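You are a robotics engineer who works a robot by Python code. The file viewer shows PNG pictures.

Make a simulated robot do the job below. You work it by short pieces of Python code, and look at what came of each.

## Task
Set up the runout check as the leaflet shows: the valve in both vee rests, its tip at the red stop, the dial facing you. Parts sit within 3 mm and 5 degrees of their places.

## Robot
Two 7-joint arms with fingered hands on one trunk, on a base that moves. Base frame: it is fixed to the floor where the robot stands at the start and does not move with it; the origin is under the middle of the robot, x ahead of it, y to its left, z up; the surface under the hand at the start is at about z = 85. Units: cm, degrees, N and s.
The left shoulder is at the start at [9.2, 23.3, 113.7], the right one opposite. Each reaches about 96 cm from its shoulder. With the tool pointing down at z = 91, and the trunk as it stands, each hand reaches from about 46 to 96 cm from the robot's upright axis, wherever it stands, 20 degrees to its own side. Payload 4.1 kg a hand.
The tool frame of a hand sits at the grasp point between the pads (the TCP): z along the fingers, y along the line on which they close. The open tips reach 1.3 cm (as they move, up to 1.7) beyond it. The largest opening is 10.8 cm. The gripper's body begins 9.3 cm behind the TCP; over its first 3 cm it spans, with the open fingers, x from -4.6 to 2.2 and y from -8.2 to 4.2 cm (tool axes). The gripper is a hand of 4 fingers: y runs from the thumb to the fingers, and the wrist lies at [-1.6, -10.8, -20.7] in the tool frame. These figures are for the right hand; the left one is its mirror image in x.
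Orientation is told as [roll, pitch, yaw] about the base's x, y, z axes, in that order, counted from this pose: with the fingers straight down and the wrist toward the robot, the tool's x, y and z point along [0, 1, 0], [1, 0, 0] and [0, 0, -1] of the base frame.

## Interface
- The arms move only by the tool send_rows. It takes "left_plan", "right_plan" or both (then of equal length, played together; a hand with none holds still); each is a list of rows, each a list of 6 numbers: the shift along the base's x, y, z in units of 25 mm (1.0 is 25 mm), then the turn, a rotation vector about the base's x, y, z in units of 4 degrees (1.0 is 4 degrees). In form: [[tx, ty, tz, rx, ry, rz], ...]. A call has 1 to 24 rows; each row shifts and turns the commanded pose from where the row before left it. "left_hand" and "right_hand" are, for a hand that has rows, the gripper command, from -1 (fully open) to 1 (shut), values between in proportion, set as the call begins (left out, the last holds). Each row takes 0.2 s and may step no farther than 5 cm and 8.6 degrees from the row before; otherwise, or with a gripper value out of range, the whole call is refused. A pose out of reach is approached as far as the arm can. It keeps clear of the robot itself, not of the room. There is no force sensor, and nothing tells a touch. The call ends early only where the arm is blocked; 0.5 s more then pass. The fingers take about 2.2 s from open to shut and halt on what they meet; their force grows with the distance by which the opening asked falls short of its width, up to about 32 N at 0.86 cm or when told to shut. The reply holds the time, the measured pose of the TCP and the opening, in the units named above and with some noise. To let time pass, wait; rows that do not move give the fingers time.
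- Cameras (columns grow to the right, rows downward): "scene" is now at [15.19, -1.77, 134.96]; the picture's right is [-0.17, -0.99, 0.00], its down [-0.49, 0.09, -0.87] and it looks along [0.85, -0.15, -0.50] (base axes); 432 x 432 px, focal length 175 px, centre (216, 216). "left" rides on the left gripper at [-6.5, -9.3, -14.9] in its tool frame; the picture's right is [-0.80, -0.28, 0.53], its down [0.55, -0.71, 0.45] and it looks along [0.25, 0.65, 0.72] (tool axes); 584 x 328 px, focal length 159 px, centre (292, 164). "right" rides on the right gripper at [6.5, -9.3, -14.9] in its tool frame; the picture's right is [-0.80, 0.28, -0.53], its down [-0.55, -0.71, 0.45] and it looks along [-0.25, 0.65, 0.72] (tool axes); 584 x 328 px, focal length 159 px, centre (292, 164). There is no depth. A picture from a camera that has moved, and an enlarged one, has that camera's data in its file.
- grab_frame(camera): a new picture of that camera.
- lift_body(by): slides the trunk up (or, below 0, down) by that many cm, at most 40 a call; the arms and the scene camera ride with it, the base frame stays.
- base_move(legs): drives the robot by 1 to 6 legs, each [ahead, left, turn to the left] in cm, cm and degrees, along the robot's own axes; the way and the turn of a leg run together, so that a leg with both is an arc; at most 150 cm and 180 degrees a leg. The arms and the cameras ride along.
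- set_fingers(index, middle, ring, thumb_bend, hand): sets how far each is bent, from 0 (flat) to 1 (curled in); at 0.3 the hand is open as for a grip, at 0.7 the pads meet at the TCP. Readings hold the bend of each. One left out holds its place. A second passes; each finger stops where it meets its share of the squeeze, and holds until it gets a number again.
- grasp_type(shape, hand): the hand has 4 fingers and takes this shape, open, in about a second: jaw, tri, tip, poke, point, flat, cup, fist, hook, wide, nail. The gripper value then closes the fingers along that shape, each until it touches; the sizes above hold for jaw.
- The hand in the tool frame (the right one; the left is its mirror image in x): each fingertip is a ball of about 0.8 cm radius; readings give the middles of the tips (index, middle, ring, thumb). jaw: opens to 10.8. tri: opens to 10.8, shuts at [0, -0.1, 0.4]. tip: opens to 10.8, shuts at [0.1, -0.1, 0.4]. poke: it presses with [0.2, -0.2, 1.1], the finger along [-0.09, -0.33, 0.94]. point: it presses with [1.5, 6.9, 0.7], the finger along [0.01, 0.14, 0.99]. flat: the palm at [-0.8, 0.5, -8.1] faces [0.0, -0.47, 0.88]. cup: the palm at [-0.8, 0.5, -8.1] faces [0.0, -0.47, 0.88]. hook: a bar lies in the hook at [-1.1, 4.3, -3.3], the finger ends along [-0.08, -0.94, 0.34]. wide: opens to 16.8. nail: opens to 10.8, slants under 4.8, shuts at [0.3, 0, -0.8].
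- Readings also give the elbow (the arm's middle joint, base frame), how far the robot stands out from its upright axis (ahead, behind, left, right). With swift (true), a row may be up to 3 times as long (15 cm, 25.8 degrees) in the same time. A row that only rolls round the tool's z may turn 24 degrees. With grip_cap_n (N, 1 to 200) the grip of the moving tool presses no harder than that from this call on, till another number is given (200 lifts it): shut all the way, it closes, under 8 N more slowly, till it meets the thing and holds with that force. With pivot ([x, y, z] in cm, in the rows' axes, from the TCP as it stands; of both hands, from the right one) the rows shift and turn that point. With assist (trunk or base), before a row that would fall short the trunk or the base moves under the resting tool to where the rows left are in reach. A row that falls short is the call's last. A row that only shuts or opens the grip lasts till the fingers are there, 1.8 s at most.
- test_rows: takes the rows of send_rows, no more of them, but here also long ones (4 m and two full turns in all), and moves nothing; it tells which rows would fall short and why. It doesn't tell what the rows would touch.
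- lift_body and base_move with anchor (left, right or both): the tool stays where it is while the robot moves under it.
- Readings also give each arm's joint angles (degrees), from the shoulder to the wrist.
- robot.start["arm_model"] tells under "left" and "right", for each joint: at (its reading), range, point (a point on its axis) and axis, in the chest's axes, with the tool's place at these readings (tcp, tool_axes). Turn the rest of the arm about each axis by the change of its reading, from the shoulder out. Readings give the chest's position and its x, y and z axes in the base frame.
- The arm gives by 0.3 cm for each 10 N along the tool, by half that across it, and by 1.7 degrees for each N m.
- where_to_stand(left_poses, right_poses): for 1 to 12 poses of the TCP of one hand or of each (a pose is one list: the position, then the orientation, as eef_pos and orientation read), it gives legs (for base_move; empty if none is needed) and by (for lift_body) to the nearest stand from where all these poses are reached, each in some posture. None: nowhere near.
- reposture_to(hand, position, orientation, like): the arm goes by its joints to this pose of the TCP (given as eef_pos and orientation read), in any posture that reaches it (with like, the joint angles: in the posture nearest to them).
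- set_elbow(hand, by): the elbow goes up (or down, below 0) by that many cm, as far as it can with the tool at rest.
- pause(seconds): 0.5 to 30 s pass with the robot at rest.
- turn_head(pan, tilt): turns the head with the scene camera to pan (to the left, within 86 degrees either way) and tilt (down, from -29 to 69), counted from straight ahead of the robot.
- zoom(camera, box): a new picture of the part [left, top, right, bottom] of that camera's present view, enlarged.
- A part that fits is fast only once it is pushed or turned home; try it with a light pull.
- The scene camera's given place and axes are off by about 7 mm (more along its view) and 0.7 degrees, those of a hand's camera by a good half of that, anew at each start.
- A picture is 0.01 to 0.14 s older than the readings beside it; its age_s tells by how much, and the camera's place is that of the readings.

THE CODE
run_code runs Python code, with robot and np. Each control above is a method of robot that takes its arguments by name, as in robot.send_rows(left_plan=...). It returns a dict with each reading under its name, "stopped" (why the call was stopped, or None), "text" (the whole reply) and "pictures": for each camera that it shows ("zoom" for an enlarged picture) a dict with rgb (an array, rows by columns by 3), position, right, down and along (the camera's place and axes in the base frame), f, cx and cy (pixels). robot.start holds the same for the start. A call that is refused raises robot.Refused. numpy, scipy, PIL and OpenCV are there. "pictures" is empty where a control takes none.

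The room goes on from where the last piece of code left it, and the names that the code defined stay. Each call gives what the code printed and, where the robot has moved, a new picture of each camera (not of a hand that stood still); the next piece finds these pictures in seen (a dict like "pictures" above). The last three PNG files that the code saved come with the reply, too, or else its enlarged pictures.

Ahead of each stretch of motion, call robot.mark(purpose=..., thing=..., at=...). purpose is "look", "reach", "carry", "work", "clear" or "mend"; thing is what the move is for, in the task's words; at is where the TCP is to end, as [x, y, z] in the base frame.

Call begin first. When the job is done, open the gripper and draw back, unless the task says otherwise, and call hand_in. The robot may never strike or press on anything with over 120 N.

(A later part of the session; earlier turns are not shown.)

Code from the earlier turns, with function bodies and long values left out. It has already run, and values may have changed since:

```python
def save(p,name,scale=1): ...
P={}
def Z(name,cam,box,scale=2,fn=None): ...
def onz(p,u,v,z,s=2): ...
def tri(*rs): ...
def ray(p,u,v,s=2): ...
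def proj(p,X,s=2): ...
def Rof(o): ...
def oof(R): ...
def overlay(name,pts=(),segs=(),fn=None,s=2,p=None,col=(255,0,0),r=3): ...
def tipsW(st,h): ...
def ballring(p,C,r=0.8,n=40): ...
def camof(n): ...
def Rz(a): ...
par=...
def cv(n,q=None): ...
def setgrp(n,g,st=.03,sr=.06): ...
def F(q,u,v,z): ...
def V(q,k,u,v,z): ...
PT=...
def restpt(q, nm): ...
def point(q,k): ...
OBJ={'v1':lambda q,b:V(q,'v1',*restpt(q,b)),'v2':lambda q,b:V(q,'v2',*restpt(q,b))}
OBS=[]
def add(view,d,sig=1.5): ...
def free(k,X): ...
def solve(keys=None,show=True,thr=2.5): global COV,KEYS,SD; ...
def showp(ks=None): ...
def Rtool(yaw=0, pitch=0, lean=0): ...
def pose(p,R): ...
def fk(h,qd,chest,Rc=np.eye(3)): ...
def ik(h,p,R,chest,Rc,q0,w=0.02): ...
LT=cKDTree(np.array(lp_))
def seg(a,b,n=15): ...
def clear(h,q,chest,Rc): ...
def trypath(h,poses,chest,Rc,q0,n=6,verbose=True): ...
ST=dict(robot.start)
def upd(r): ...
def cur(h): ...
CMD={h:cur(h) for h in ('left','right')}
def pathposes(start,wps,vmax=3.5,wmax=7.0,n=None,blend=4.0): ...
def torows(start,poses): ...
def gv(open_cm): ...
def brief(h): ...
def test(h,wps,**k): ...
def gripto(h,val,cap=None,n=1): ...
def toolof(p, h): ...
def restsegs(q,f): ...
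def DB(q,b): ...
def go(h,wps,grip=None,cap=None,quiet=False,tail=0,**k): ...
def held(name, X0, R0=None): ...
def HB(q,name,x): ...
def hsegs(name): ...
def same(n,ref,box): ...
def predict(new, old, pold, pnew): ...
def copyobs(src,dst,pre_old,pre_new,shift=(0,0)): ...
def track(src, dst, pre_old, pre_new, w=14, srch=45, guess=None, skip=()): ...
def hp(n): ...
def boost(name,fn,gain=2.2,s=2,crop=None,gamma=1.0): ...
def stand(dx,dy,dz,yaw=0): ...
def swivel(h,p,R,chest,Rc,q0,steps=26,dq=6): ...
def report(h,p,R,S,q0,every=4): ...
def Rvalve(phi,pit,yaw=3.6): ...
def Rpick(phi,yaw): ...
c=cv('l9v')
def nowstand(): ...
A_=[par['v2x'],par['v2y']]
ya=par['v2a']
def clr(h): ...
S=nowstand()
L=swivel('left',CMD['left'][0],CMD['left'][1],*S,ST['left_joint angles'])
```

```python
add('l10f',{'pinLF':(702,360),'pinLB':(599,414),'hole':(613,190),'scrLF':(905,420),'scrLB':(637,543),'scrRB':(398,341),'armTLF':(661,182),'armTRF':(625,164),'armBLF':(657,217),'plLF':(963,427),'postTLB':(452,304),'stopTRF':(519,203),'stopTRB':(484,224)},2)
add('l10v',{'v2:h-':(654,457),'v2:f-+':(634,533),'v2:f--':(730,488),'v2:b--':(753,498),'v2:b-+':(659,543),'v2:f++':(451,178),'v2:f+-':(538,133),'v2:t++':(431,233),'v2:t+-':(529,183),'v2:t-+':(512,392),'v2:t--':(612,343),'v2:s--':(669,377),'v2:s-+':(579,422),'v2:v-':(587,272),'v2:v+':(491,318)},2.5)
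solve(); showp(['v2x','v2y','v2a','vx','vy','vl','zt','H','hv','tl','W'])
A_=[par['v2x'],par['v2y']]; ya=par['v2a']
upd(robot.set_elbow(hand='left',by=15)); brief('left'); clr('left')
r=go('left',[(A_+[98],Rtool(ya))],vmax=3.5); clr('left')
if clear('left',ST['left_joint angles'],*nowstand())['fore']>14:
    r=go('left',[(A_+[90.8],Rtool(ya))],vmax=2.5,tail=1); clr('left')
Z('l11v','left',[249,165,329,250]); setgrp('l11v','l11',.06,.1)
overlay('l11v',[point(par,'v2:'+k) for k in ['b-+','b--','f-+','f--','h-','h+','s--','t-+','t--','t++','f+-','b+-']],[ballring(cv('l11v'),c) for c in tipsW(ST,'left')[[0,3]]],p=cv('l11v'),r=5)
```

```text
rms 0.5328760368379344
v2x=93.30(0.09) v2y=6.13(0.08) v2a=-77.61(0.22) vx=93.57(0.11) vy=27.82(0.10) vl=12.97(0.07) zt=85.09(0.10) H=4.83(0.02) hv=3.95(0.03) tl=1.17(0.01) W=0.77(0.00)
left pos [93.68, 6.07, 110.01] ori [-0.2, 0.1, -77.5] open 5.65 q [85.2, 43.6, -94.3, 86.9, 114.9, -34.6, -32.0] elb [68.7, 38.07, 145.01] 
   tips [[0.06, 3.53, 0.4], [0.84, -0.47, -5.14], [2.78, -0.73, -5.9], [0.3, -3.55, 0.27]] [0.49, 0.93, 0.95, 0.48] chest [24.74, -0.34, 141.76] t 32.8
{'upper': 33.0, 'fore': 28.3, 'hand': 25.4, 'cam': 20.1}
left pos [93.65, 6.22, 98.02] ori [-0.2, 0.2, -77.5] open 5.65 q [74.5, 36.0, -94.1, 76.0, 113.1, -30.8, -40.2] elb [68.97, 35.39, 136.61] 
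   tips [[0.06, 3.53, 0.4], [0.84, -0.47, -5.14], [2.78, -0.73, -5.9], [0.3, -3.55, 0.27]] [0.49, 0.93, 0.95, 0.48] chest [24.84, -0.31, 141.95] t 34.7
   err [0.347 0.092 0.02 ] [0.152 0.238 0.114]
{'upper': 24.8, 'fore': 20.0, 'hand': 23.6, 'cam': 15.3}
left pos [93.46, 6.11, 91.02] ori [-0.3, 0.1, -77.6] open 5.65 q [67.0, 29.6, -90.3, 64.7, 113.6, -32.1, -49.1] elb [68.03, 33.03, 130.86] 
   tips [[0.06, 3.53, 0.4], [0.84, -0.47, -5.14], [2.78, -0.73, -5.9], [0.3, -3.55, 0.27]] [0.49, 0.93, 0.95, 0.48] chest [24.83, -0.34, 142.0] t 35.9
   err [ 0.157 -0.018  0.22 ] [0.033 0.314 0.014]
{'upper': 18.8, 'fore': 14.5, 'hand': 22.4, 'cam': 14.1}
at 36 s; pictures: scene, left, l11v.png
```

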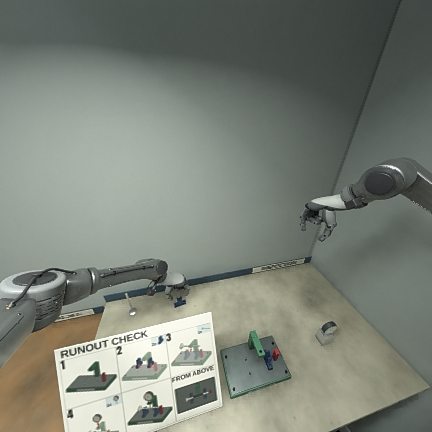

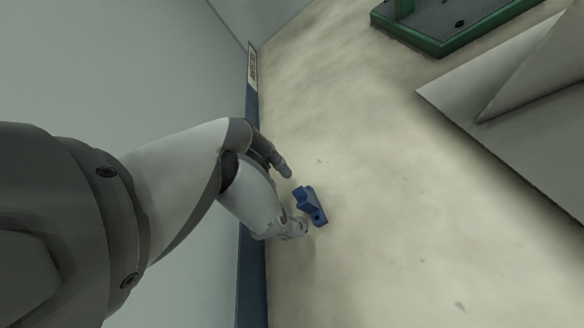

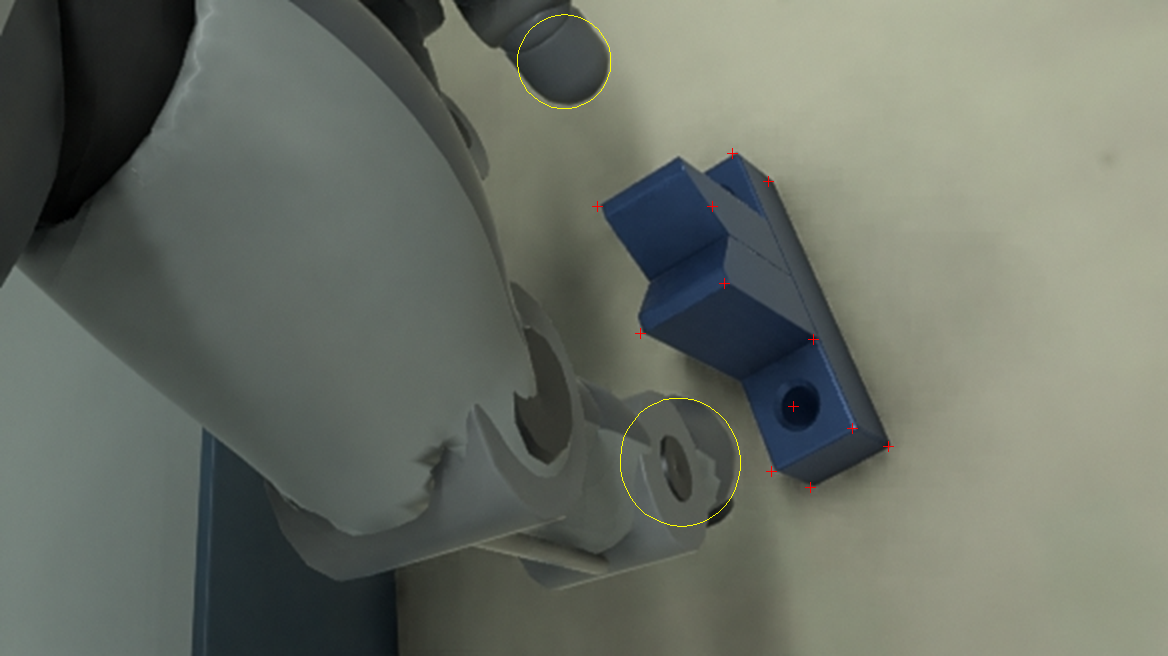

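```python
add('l11v',{'v2:h-':(797,405),'v2:f-+':(776,470),'v2:f--':(856,427),'v2:b--':(890,445),'v2:b-+':(813,487),'v2:f+-':(737,151),'v2:t++':(600,207),'v2:t+-':(680,155),'v2:t-+':(643,332),'v2:t--':(726,283),'v2:s--':(816,339),'v2:s-+':(741,379),'v2:v-':(728,235),'v2:v+':(651,281)},2.5)
solve(); showp(['v2x','v2y','v2a','vx','vy','vl','zt'])
print(toolof(P['l11v'],'left')[0])
r=go('left',[([par['v2x']-.2,par['v2y']-.03,88.8],Rtool(par['v2a']))],vmax=1.2,grip=gv(4.0))
r=gripto('left',1); clr('left')
S=nowstand()
trypath('left',[([93,6,100],Rtool(ya)),([88,-6,112],Rtool(-55)),([72,-17,112],Rtool(-15)),([63.7,-17.7,102],Rtool(3.5)),([63.7,-17.7,93.7],Rtool(3.5))],*S,ST['left_joint angles'])
```

```text
rms 0.5297423212087325
v2x=93.29(0.08) v2y=6.14(0.07) v2a=-77.64(0.20) vx=93.55(0.10) vy=27.83(0.10) vl=12.97(0.07) zt=85.10(0.10)
[93.543  6.122 90.876]
left pos [93.2, 6.19, 88.94] ori [-0.2, 0.1, -77.5] open 4.01 q [64.8, 27.6, -88.7, 61.2, 113.3, -32.8, -51.6] elb [67.76, 32.08, 129.0] 
   tips [[-0.03, 2.49, 0.39], [0.95, -0.43, -5.15], [2.64, -0.71, -6.01], [0.23, -2.92, 0.29]] [0.57, 0.93, 0.95, 0.54] chest [24.82, -0.31, 142.0] t 37.0
   err [0.112 0.077 0.14 ] [0.055 0.217 0.138]
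left pos [93.19, 6.18, 88.92] ori [-0.2, 0.1, -77.6] open 1.72 q [64.8, 27.7, -88.7, 61.2, 113.3, -32.7, -51.7] elb [67.76, 32.08, 129.0] 
   tips [[-0.14, 1.43, 0.43], [1.01, -0.39, -5.58], [2.68, -0.67, -6.42], [0.09, -1.92, 0.31]] [0.66, 0.96, 0.98, 0.61] chest [24.82, -0.32, 142.0] t 38.7
{'upper': 17.1, 'fore': 12.9, 'hand': 21.9, 'cam': 13.6}
[ 93.   6. 100.] err 0.0/0.0 [ 76.  37. -94.  79. 112. -31. -38.] elb [ 69.  36. 138.] wr [ 92.  17. 121.] {'upper': np.float64(18.7), 'fore': np.float64(14.3), 'hand': np.float64(22.2), 'cam': 13.9}
[ 88.  -6. 112.] err 0.0/0.0 [ 85.  37. -96. 103.  57. -36.  47.] elb [ 70.  34. 143.] wr [ 83.   4. 133.] {'upper': np.float64(29.2), 'fore': np.float64(22.3), 'hand': np.float64(20.2), 'cam': 14.0}
[ 72. -17. 112.] err 0.0/0.0 [ 80.  14. -90. 116.  37. -90. 108.] elb [ 71.  20. 136.] wr [ 62. -13. 133.] {'upper': np.float64(24.0), 'fore': np.float64(20.9), 'hand': np.float64(12.1), 'cam': 15.3}
[ 63.7 -17.7 102. ] err 0.0/0.0 [  69.    1.  -99.  111.   31. -106.  130.] elb [ 67.  14. 126.] wr [ 53. -17. 123.] {'upper': np.float64(14.9), 'fore': np.float64(14.9), 'hand': np.float64(10.7), 'cam': 23.2}
[ 63.7 -17.7  93.7] err 0.0/0.0 [  64.   -1. -107.  101.   26.  -97.  132.] elb [ 65.  14. 123.] wr [ 53. -17. 114.] {'upper': np.float64(12.3), 'fore': np.float64(12.2), 'hand': np.float64(9.8), 'cam': 22.3}
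at 39 s; pictures: scene, left
```

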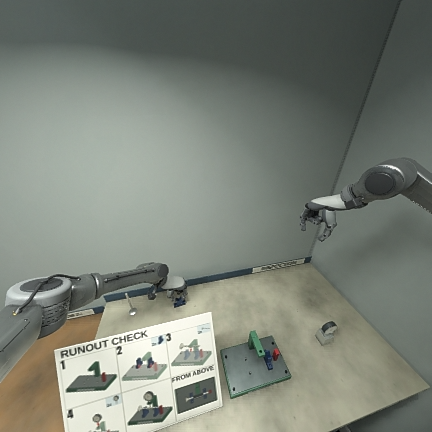

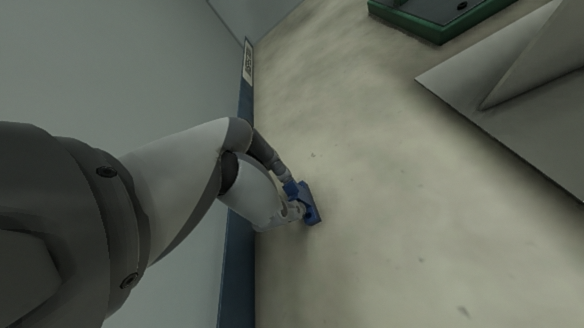

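```python
HP=np.array([[x,y,z] for x in(-2.5,1.3,5.1) for y in(-7.5,-1,5) for z in(-14,-8,-3)]+[[0,y,4] for y in(-3,0,3)])
def clear(h,q,chest,Rc):
    p,R,J,A=fk(h,q,chest,Rc); sx=1 if h=='right' else -1
    cam=p+R@[6.5*sx,-9.3,-14.9]
    return dict(upper=float(LT.query(seg(J[1],J[3]))[0].min()),fore=float(LT.query(seg(J[3],J[5]))[0].min()),wrist=float(LT.query(seg(J[5],p+R@[-1.6*sx,0,-8]))[0].min()),cam=float(LT.query(cam)[0]),hand=float(LT.query(p+(HP*[-sx,1,1])@R.T)[0].min()))
fy=par['fyaw']
tgL=F(par,0,par['pvL'],93.8)
W=[(CMD['left'][0]+[0,0,9],CMD['left'][1]),([88,-9,113],Rtool(-52)),([72,-20,113],Rtool(-15)),([63.3,-17.4,106],Rtool(fy))]
q=trypath('left',W,*S,ST['left_joint angles'],n=10)
r=test('left',W,vmax=4,blend=4)
L=swivel('left',*[np.array(a) for a in W[-1]],*S,q)
for q_ in L[::3]:
    J=fk('left',q_,*S)[2]
    if J[3][2]<128: continue
    print('start',np.round(q_),np.round(J[3])); trypath('left',[(tgL+[0,0,-2.5],Rtool(fy))],*S,q_)
```

```text
[93.088  6.113 97.8  ] err 0.0/0.0 [ 73.  36. -93.  76. 112. -31. -40.] elb [ 69.  35. 136.] wr [ 92.  17. 119.] {'upper': 17.9, 'fore': 13.6, 'wrist': 22.1, 'cam': 13.8, 'hand': 16.1}
[ 88.  -9. 113.] err 0.0/0.0 [ 87.  33. -97. 101.  56. -38.  53.] elb [ 71.  31. 144.] wr [ 83.   1. 134.] {'upper': 26.5, 'fore': 20.6, 'wrist': 20.4, 'cam': 13.3, 'hand': 11.4}
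[ 72. -20. 113.] err 0.0/0.0 [ 85.  11. -91. 112.  41. -88. 110.] elb [ 71.  17. 138.] wr [ 62. -16. 134.] {'upper': 26.6, 'fore': 22.0, 'wrist': 14.6, 'cam': 16.7, 'hand': 5.3}
[ 63.3 -17.4 106. ] err 0.0/0.0 [  75.    2.  -97.  116.   38. -107.  134.] elb [ 68.  14. 131.] wr [ 52. -16. 127.] {'upper': 19.0, 'fore': 18.8, 'wrist': 12.4, 'cam': 25.7, 'hand': 6.0}
17 every row is in reach
left fingertips at the last pose, as now bent (base frame): [[64.8, -17.3, 105.7], [63.0, -16.3, 111.7], [62.6, -14.7, 112.5], [61.5, -17.3, 105.8]]
start [ 127.  -11. -122.  119.   61.  -57.  170.] [ 60.  -2. 157.]
[ 63.635 -17.696  91.3  ] err 0.0/0.0 [ 104.  -20. -135.  101.   52.  -61.  170.] elb [ 62.  -2. 142.] wr [ 53. -17. 112.] {'upper': 31.0, 'fore': 18.9, 'wrist': 9.7, 'cam': 21.6, 'hand': 5.9}
start [ 117.   -6. -118.  119.   59.  -68.  164.] [ 64.   1. 154.]
[ 63.635 -17.696  91.3  ] err 0.0/0.0 [ 101.  -18. -133.  101.   51.  -65.  167.] elb [ 63.  -1. 141.] wr [ 53. -17. 112.] {'upper': 29.7, 'fore': 18.4, 'wrist': 9.7, 'cam': 21.6, 'hand': 5.9}
start [ 107.   -3. -113.  118.   56.  -79.  157.] [ 67.   5. 149.]
[ 63.635 -17.696  91.3  ] err 0.0/0.0 [  92.  -13. -129.  101.   46.  -73.  160.] elb [ 65.   3. 137.] wr [ 53. -17. 112.] {'upper': 25.6, 'fore': 16.8, 'wrist': 9.7, 'cam': 21.6, 'hand': 5.9}
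start [  96.    0. -108.  118.   51.  -90.  151.] [ 69.   9. 143.]
[ 63.635 -17.696  91.3  ] err 0.0/0.0 [  83.   -9. -123.  100.   41.  -81.  152.] elb [ 66.   7. 133.] wr [ 53. -17. 112.] {'upper': 21.3, 'fore': 15.3, 'wrist': 9.7, 'cam': 21.6, 'hand': 5.9}
start [  86.    2. -103.  117.   46.  -99.  143.] [ 69.  11. 137.]
[ 63.635 -17.696  91.3  ] err 0.0/0.0 [  75.   -5. -118.   99.   35.  -87.  144.] elb [ 66.  10. 128.] wr [ 53. -17. 112.] {'upper': 17.0, 'fore': 14.0, 'wrist': 9.7, 'cam': 21.6, 'hand': 5.9}
start [  75.    2.  -97.  116.   38. -107.  134.] [ 68.  14. 131.]
[ 63.635 -17.696  91.3  ] err 0.0/0.0 [  66.   -3. -112.   98.   28.  -93.  136.] elb [ 65.  13. 124.] wr [ 53. -17. 112.] {'upper': 13.2, 'fore': 12.5, 'wrist': 9.7, 'cam': 21.6, 'hand': 5.9}
at 39 s; pictures: scene
```

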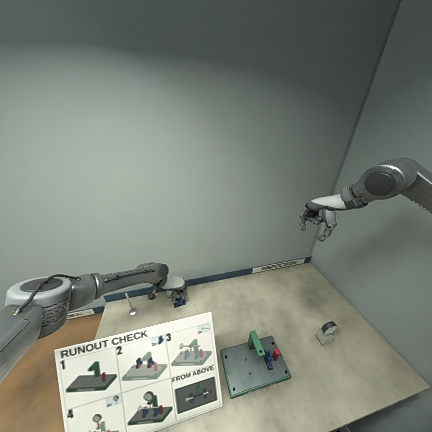

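```python
robot.mark(purpose='carry',thing='far vee rest',at=[float(tgL[0]),float(tgL[1]),91.3])
W=[(CMD['left'][0]+[0,0,9],CMD['left'][1]),([88,-9.5,113],Rtool(-52)),([72,-21,113],Rtool(-15)),([63.5,-17.7,105],Rtool(fy))]
r=go('left',W,vmax=3.8,blend=3.5); clr('left')
q=trypath('left',[(tgL+[0,0,-2.5],Rtool(fy))],*nowstand(),ST['left_joint angles'])
if min(clear('left',q,*nowstand())[k] for k in('upper','fore'))>11.5:
    r=go('left',[(tgL+[0,0,-.6],Rtool(fy))],vmax=2.8,tail=1); clr('left')
Z('l12','left',[249,145,369,255]); Z('s12','scene',[218,325,295,402]); Z('r12','right',[50,190,160,280])
```

```text
left pos [63.44, -17.5, 105.18] ori [-0.2, -0.2, 3.4] open 1.6 q [79.3, 1.8, -100.0, 116.6, 40.7, -103.9, 138.1] elb [68.57, 13.08, 132.7] 
   tips [[-0.14, 1.43, 0.43], [0.92, -0.2, -6.38], [2.61, -0.48, -7.12], [0.09, -1.92, 0.31]] [0.66, 1.0, 1.0, 0.61] chest [24.7, -0.44, 141.8] t 43.1
   err [-0.06  0.2   0.18] [-0.188 -0.212 -0.092]
{'upper': 21.0, 'fore': 20.1, 'wrist': 12.4, 'cam': 26.3, 'hand': 6.1}
[ 63.635 -17.696  91.3  ] err 0.0/0.0 [  70.   -3. -114.   99.   31.  -91.  139.] elb [ 65.  12. 126.] wr [ 53. -17. 112.] {'upper': 14.6, 'fore': 13.1, 'wrist': 9.7, 'cam': 21.6, 'hand': 6.0}
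left pos [63.64, -17.54, 93.29] ori [0.0, 0.1, 3.3] open 1.59 q [69.0, -1.9, -111.3, 102.1, 30.0, -94.4, 137.3] elb [65.97, 13.03, 125.89] 
   tips [[-0.14, 1.43, 0.43], [0.92, -0.2, -6.38], [2.61, -0.48, -7.12], [0.09, -1.92, 0.31]] [0.66, 1.0, 1.0, 0.61] chest [24.67, -0.49, 141.75] t 45.0
   err [0.005 0.156 0.09 ] [-0.006  0.1   -0.191]
{'upper': 14.4, 'fore': 13.4, 'wrist': 9.7, 'cam': 22.2, 'hand': 6.0}
at 45 s; pictures: scene, left, l12.png, s12.png, r12.png
```

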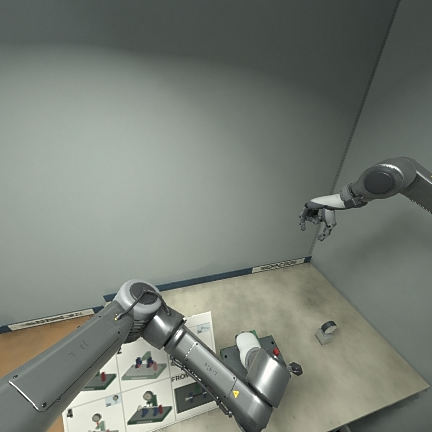

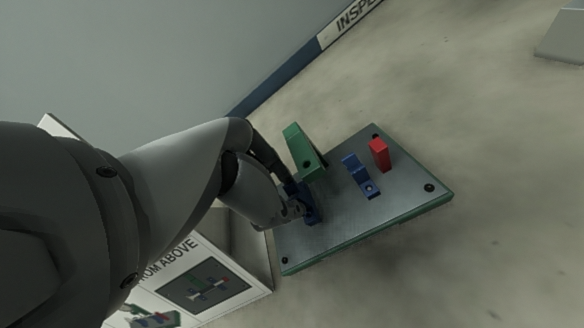

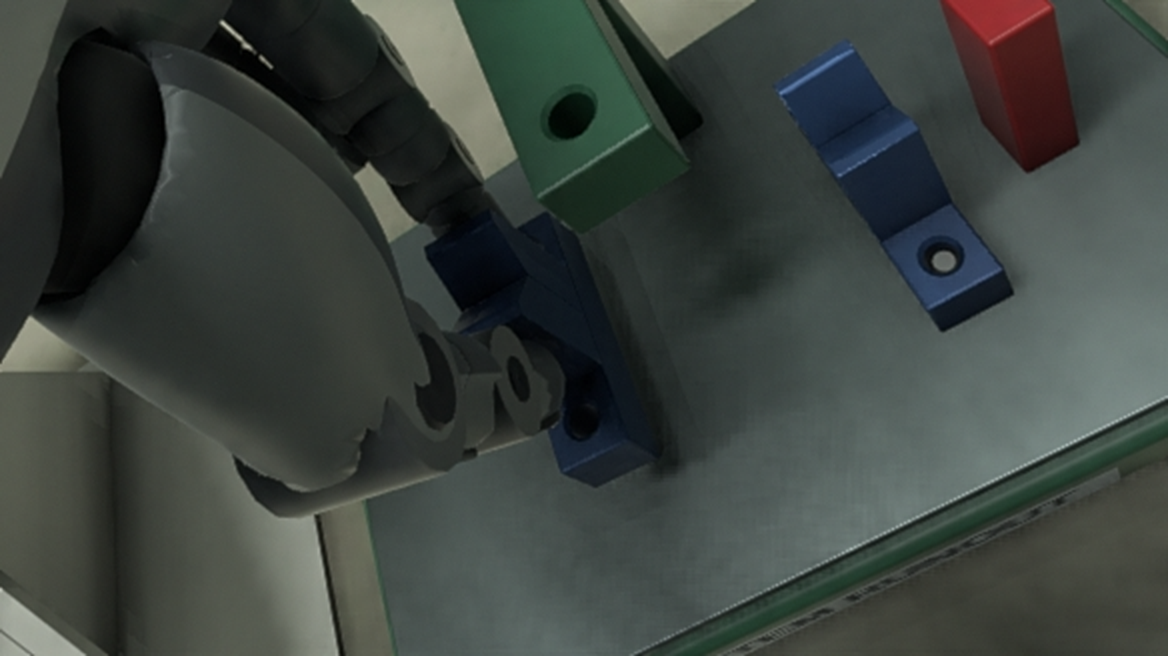

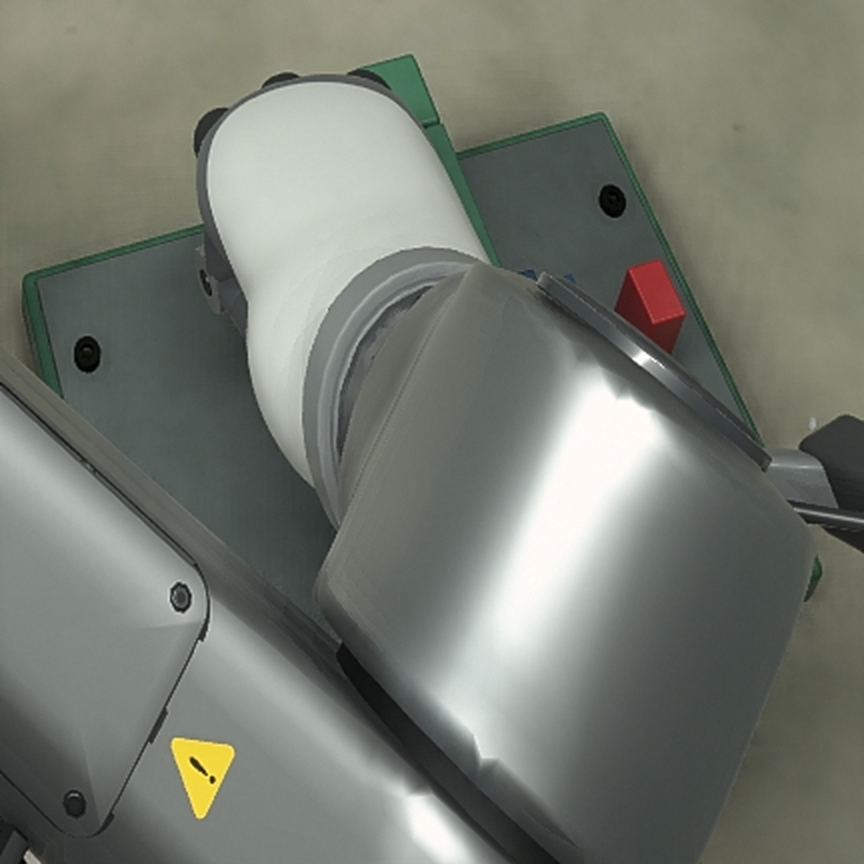

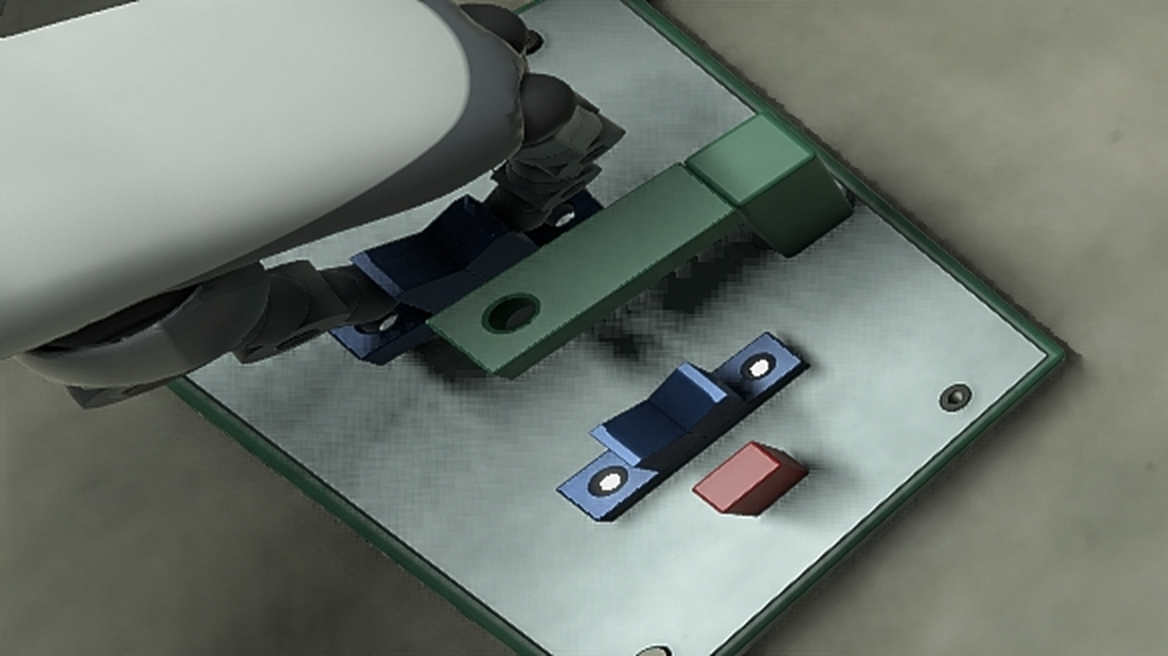

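```python
Z('l12b','left',[262,172,342,232]); Z('r12b','right',[80,208,135,244])
for n in ['l12','l12b']: setgrp(n,'l12',.08,.1)
for n in ['r12','r12b']: setgrp(n,'r12',.08,.1)
boost('l12b','a.png',3.0,gamma=.85); boost('r12b','b.png',2.2,gamma=.7)
Z('l12c','left',[335,115,465,225],fn='c.png'); setgrp('l12c','l12')
```

```text
at 45 s; pictures: a.png, b.png, c.png
```

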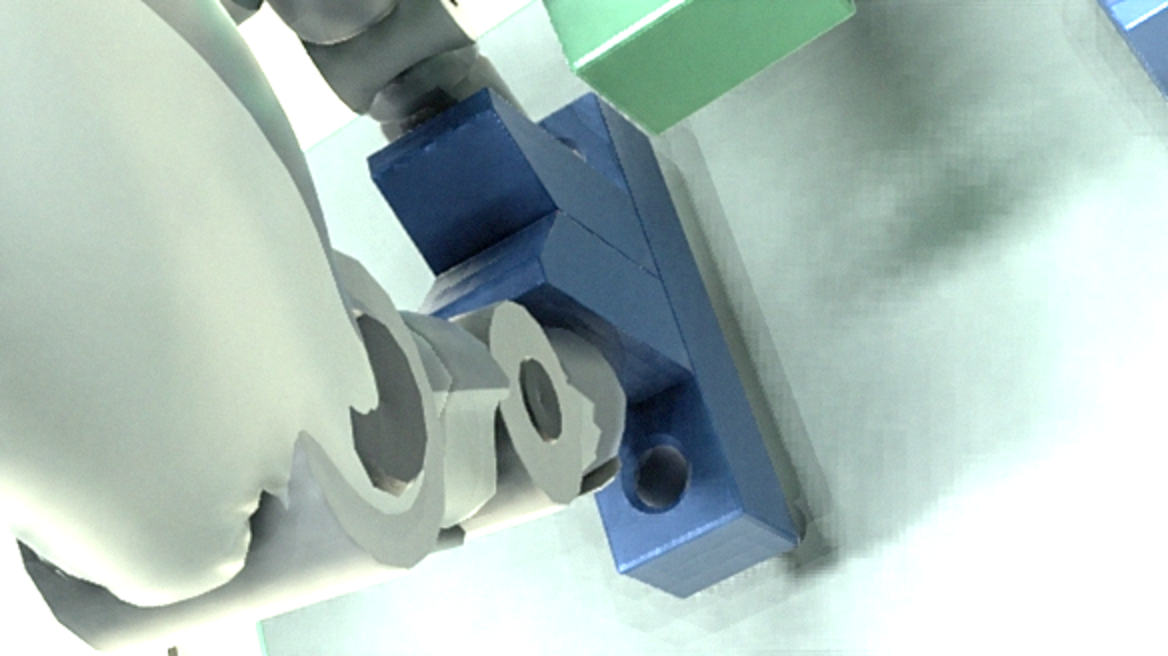

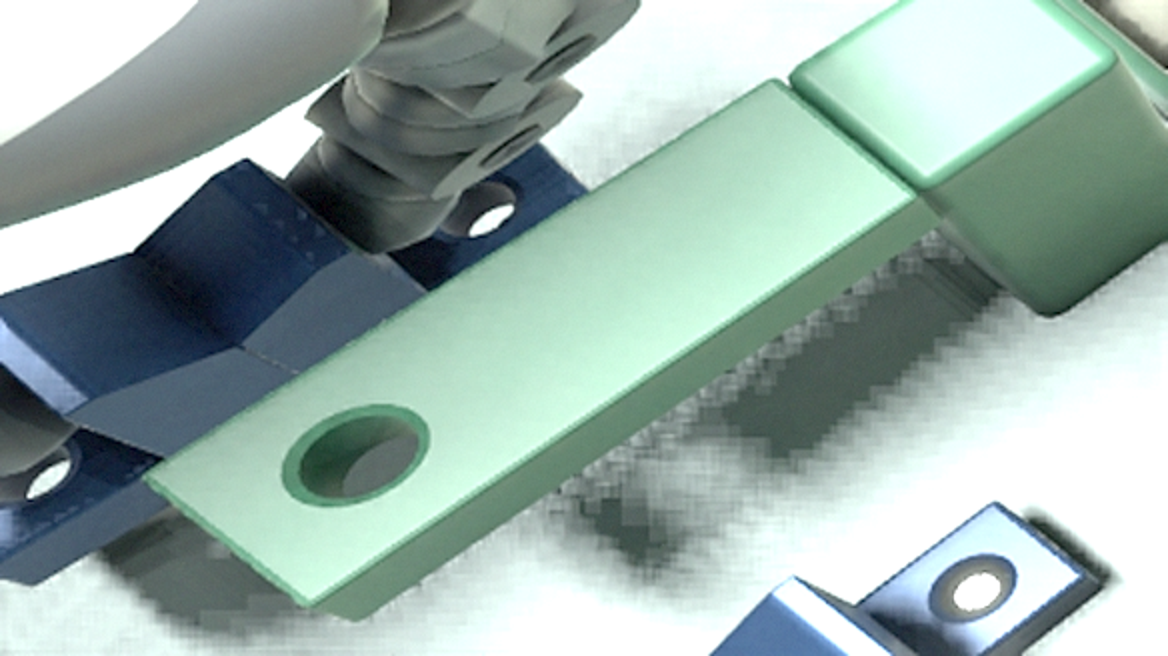

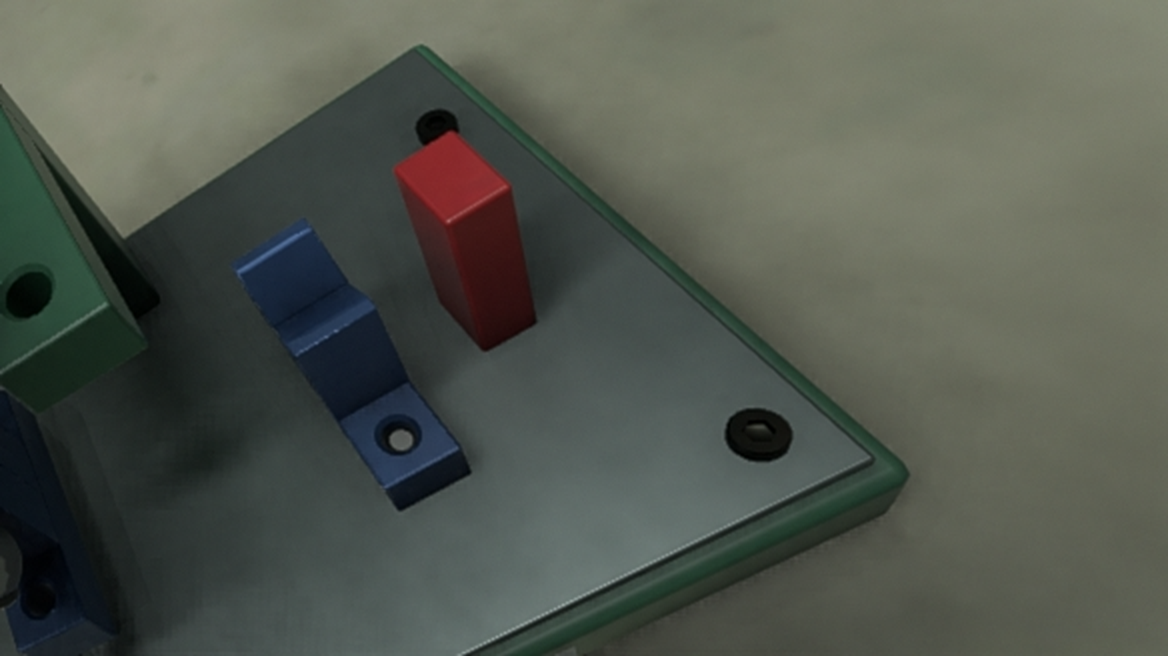

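```python
held('h12',[0,3.7,89.4]); OBJ['h12']=lambda q,b:HB(q,'h12',restpt(q,b)); OBJ['hR']=lambda q,b:HB(q,'hR',restpt(q,b))
add('l12b',{'h12:h-':(656,474),'h12:f-+':(617,573),'h12:f--':(743,510),'h12:b--':(800,543),'h12:b-+':(683,599),'h12:f+-':(595,91),'h12:t++':(366,159),'h12:t+-':(488,86),'h12:t--':(544,283),'h12:s--':(692,372),'h12:s+-':(625,189),'h12:v-':(557,210),'h12:v+':(437,275),'armTLF':(575,70),'armBLF':(656,136)},2.5)
add('l12',{'hole':(569,113),'armTLF':(537,196),'armTRF':(653,123),'armBLF':(583,235),'armBRF':(690,169),'pinRF':(944,262),'stopTLF':(991,44),'stopBLF':(1029,172),'stopBRF':(1079,145),'hR:h-':(941,256),'hR:f-+':(929,310),'hR:f--':(1003,267),'hR:b-+':(944,332),'hR:b--':(1014,293),'hR:s-+':(883,242),'hR:s--':(952,203),'hR:t++':(776,87),'hR:t+-':(847,39),'hR:t-+':(839,177),'hR:t--':(918,128),'hR:v+':(817,148)},1.8)
add('l12c',{'scrRF':(759,431),'scrRB':(436,124),'plRF':(873,459),'stopTLF':(449,223),'stopTRF':(512,187),'stopTLB':(394,170),'stopTRB':(453,130),'pinRF':(401,440)},1.8)
add('r12',{'hole':(510,313),'pinRF':(609,482),'pinRB':(758,367),'scrRB':(955,396),'armTLF':(425,321),'armTRF':(493,374),'stopTLF':(692,488),'stopTRF':(721,513),'stopTLB':(753,441),'stopTRB':(780,463),'postTLB':(762,111),'hR:h-':(607,481),'hR:h+':(757,366),'hR:f-+':(556,489),'hR:f--':(594,520),'hR:f++':(768,332),'hR:f+-':(803,358),'hR:t-+':(589,433),'hR:t++':(686,362),'hR:t--':(630,466),'hR:t+-':(728,395),'h12:f--':(363,358),'h12:t-+':(350,259),'h12:t--':(395,299),'h12:t++':(467,193),'h12:h-':(378,322),'h12:h+':(560,213)},1.8)
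add('r12b',{'hole':(356,455),'armTLF':(143,477),'armTRF':(305,608),'pinRB':(976,591),'h12:t++':(245,157),'h12:t+-':(354,250),'h12:t--':(66,418),'h12:v-':(241,345),'h12:v+':(135,252),'h12:f++':(538,141)},3.5)
solve(); showp(hp('h12')+hp('hR')+['pvL','pvR','zp','zpin','pu'])
overlay('r12b',[point(par,k) for k in PT],hsegs('h12'),p=cv('r12b'),fn='a.png',r=8)
overlay('l12b',[point(par,k) for k in PT],hsegs('h12'),p=cv('l12b'),fn='b.png',r=8)
print(toolof(P['l12'],'left')[0],CMD['left'][0])
```

```text
rms 0.6279250347375922
  big r12b h12:f++ [-26.129 -19.72 ]
h12u=-0.10(0.02) h12v=3.63(0.03) h12z=89.38(0.09) h12r0=0.35(0.31) h12r1=0.30(0.28) h12r2=-2.91(0.29) hRu=0.00(0.02) hRv=-3.70(0.03) hRz=87.57(0.09) hRr0=-0.19(0.34) hRr1=-0.09(0.31) hRr2=-0.12(0.36) pvL=3.72(0.01) pvR=-3.67(0.02) zp=87.53(0.09) zpin=88.74(0.09) pu=2.00(0.01)
[ 63.731 -17.579  93.196] [ 63.635 -17.696  93.2  ]
at 45 s; pictures: a.png, b.png
```

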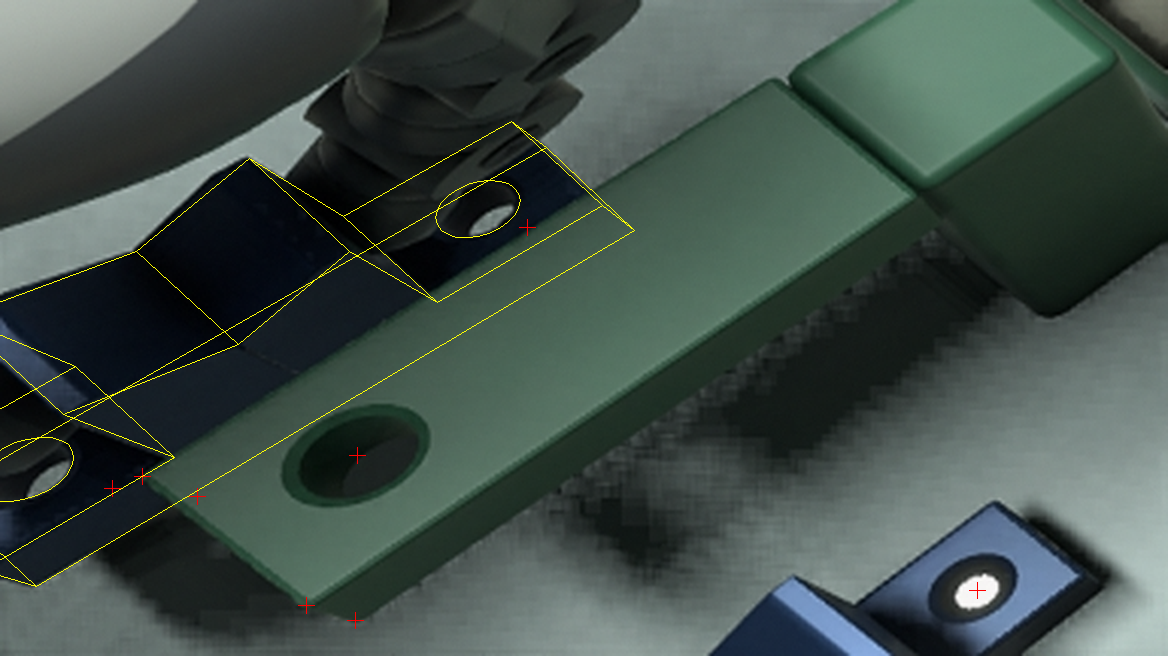

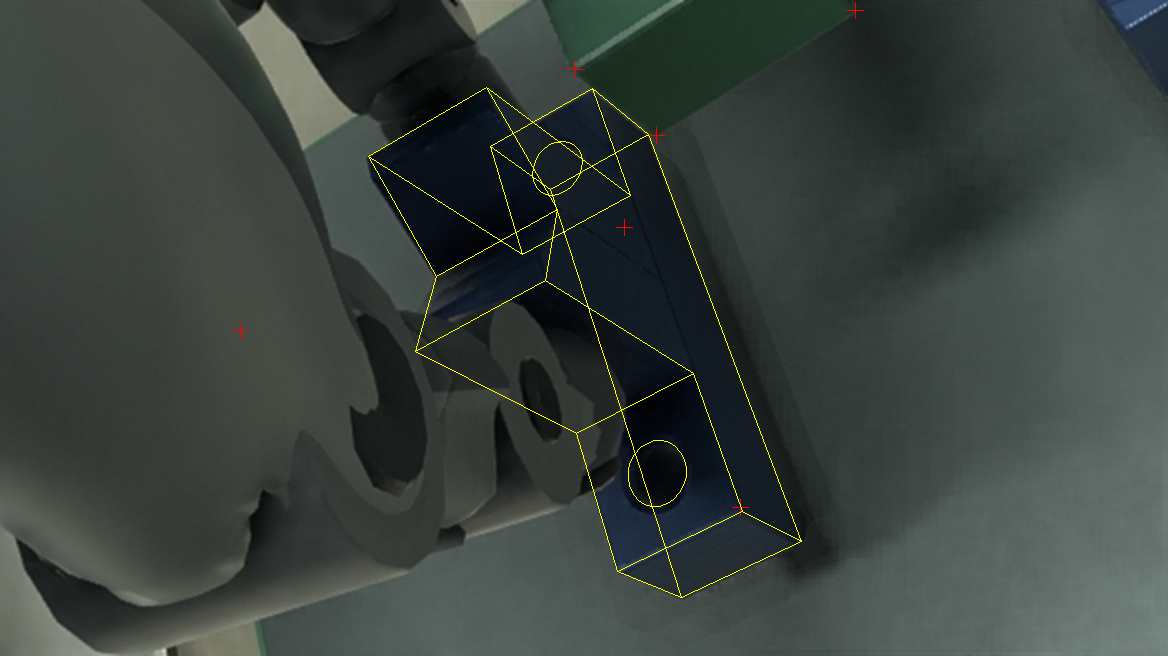

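```python
OBS[:]=[o for o in OBS if not(o[0]=='r12b' and o[1]=='h12:f++')]
p0,R0_=CMD['left']
r=go('left',[(p0+Rz(fy)@[.10,.08,-.35],Rz(2.9)@R0_)],n=2,tail=1)
same('l13','l12',[249,145,369,255]); same('r13','r12',[50,190,160,280]); Z('l13b','left',[262,172,342,232]); setgrp('l13b','l13'); Z('r13b','right',[80,208,135,244]); setgrp('r13b','r13')
predict('h13','h12',toolof(P['l12'],'left'),toolof(P['l13'],'left')); OBJ['h13']=lambda q,b:HB(q,'h13',restpt(q,b))
import io,contextlib
def trackall(pairs,objs,srch=14):
    with contextlib.redirect_stdout(io.StringIO()):
        n0=len(OBS)
        for a,b in pairs:
            for o,n in objs: track(a,b,o,n,srch=srch)
    print('tracked',{b:sum(1 for o in OBS[n0:] if o[0]==b) for a,b in pairs})
def gk(*gs): return [f'g{g}{a}{i}' for g in gs for a in 'tr' for i in range(3)]
trackall([('l12','l13'),('r12','r13'),('l12b','l13b'),('r12b','r13b')],[('',''),('hR','hR'),('h12','h13')])
solve(hp('h13')+gk('l13','r13')); showp(hp('h13'))
```

```text
left pos [63.86, -17.48, 92.91] ori [0.3, 0.1, 5.9] open 1.59 q [64.5, -1.8, -108.3, 100.3, 27.8, -97.6, 134.8] elb [64.37, 13.57, 123.19] 
   tips [[-0.14, 1.43, 0.43], [0.92, -0.2, -6.38], [2.61, -0.48, -7.12], [0.09, -1.92, 0.31]] [0.66, 1.0, 1.0, 0.61] chest [24.67, -0.48, 141.72] t 46.1
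   err [0.131 0.13  0.06 ] [ 0.288  0.132 -0.492]
h13 [-0.04, 3.68, 88.99, 0.4, 0.46, -0.01]
tracked {'l13': 19, 'r13': 27, 'l13b': 11, 'r13b': 6}
rms 0.5769924662635476
h13u=0.06(0.02) h13v=3.68(0.03) h13z=89.07(0.04) h13r0=0.98(0.34) h13r1=0.13(0.30) h13r2=0.48(0.32)
at 46 s; pictures: scene, left, r13.png, l13b.png, r13b.png
```

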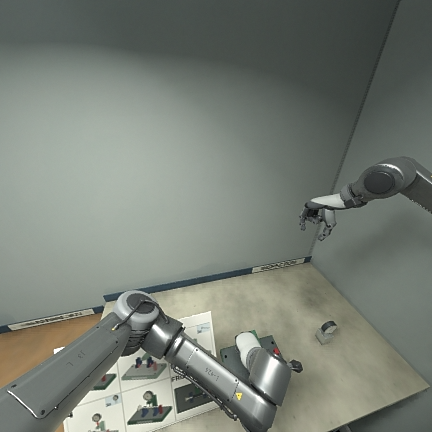

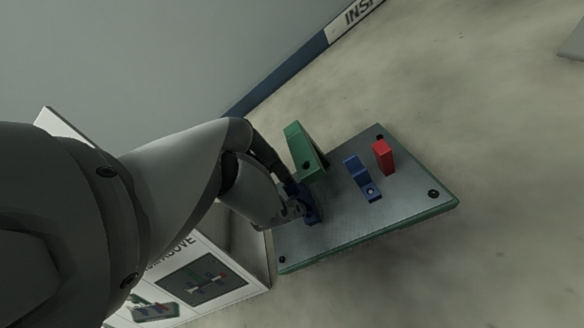

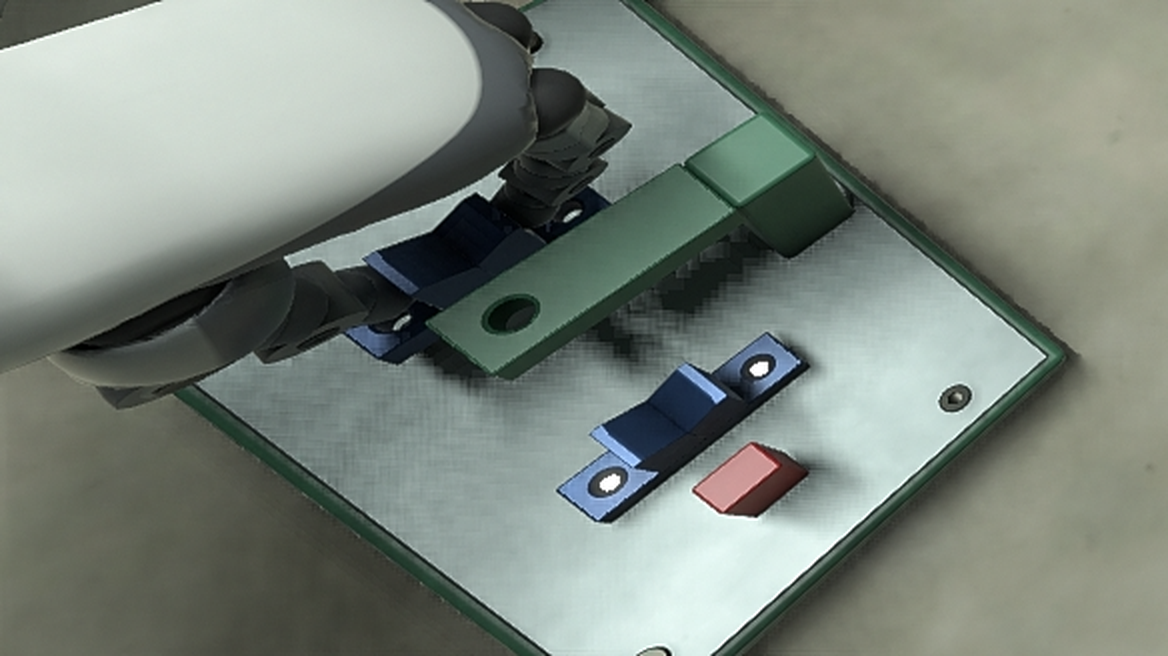

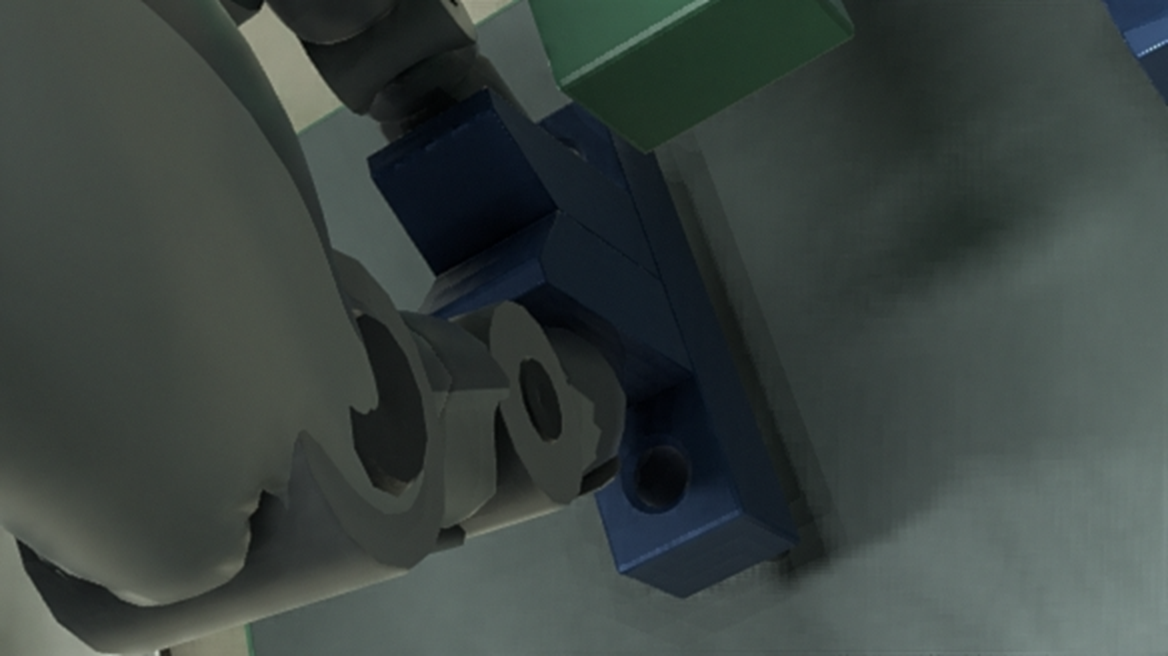

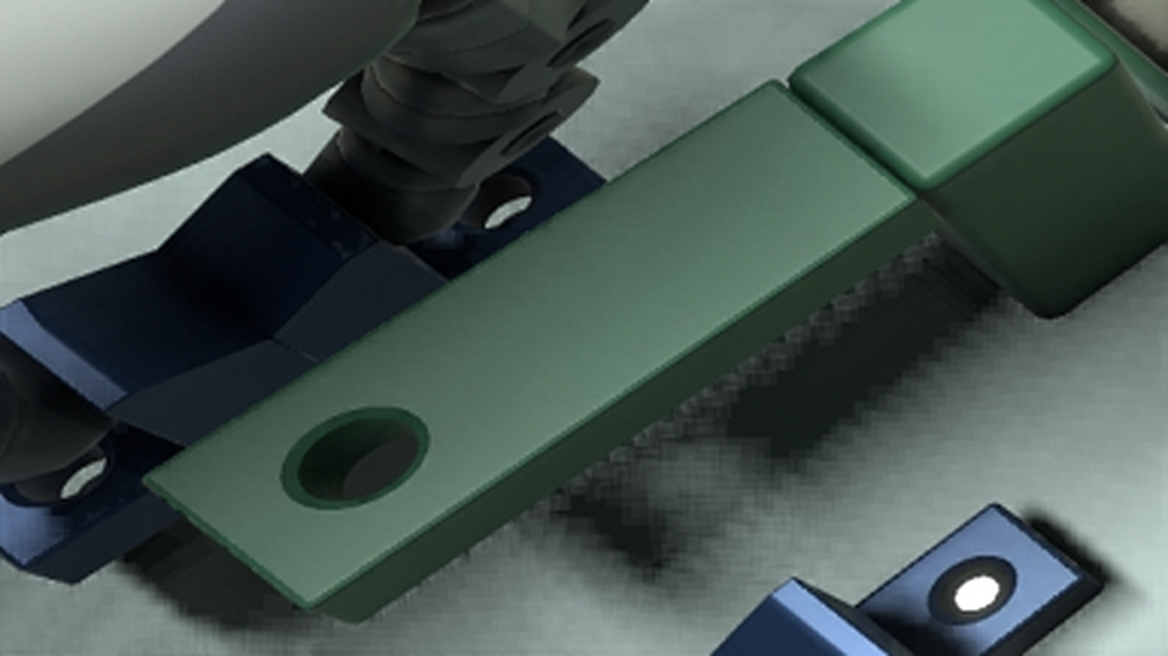

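```python
p0,R0_=CMD['left']
d=Rz(fy)@[-.04,.02,0]; R1=Rz(-.3)@R0_
r=go('left',[(p0+d+[0,0,-.3],R1),(p0+d+[0,0,-1.75],R1)],vmax=.45,blend=.1,tail=1); clr('left')
same('l14','l12',[249,145,369,255]); same('r14','r12',[50,190,160,280]); Z('l14b','left',[262,172,342,232]); setgrp('l14b','l14')
held('h14',[0,3.7,87.55]); OBJ['h14']=lambda q,b:HB(q,'h14',restpt(q,b))
trackall([('l13','l14'),('r13','r14'),('l13b','l14b')],[('',''),('hR','hR'),('h13','h14')],srch=20)
solve(hp('h14')+gk('l14','r14')); showp(hp('h14')+hp('hR'))
boost('l14b','a.png',3.0,gamma=.85); overlay('r14',[],hsegs('h14'),p=cv('r14'),fn='b.png')
```

```text
left pos [63.76, -17.53, 91.27] ori [0.3, 0.1, 5.9] open 1.59 q [57.6, -1.6, -105.7, 97.1, 21.4, -98.5, 128.8] elb [62.18, 15.19, 119.77] 
   tips [[-0.14, 1.43, 0.43], [0.92, -0.2, -6.38], [2.61, -0.48, -7.12], [0.09, -1.92, 0.31]] [0.66, 1.0, 1.0, 0.61] chest [24.47, -0.23, 141.86] t 47.8
   err [0.072 0.063 0.17 ] [ 0.288  0.131 -0.192]
{'upper': 10.9, 'fore': 10.9, 'wrist': 9.4, 'cam': 21.7, 'hand': 5.6}
tracked {'l14': 16, 'r14': 22, 'l14b': 9}
rms 0.5865068740621324
h14u=0.05(0.03) h14v=3.69(0.04) h14z=87.57(0.05) h14r0=-0.01(0.48) h14r1=-0.43(0.44) h14r2=0.74(0.55) hRu=0.00(0.00) hRv=-3.70(0.00) hRz=87.57(0.00) hRr0=-0.19(0.00) hRr1=-0.09(0.00) hRr2=-0.12(0.00)
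at 48 s; pictures: scene, left, l14b.png, a.png, b.png
```

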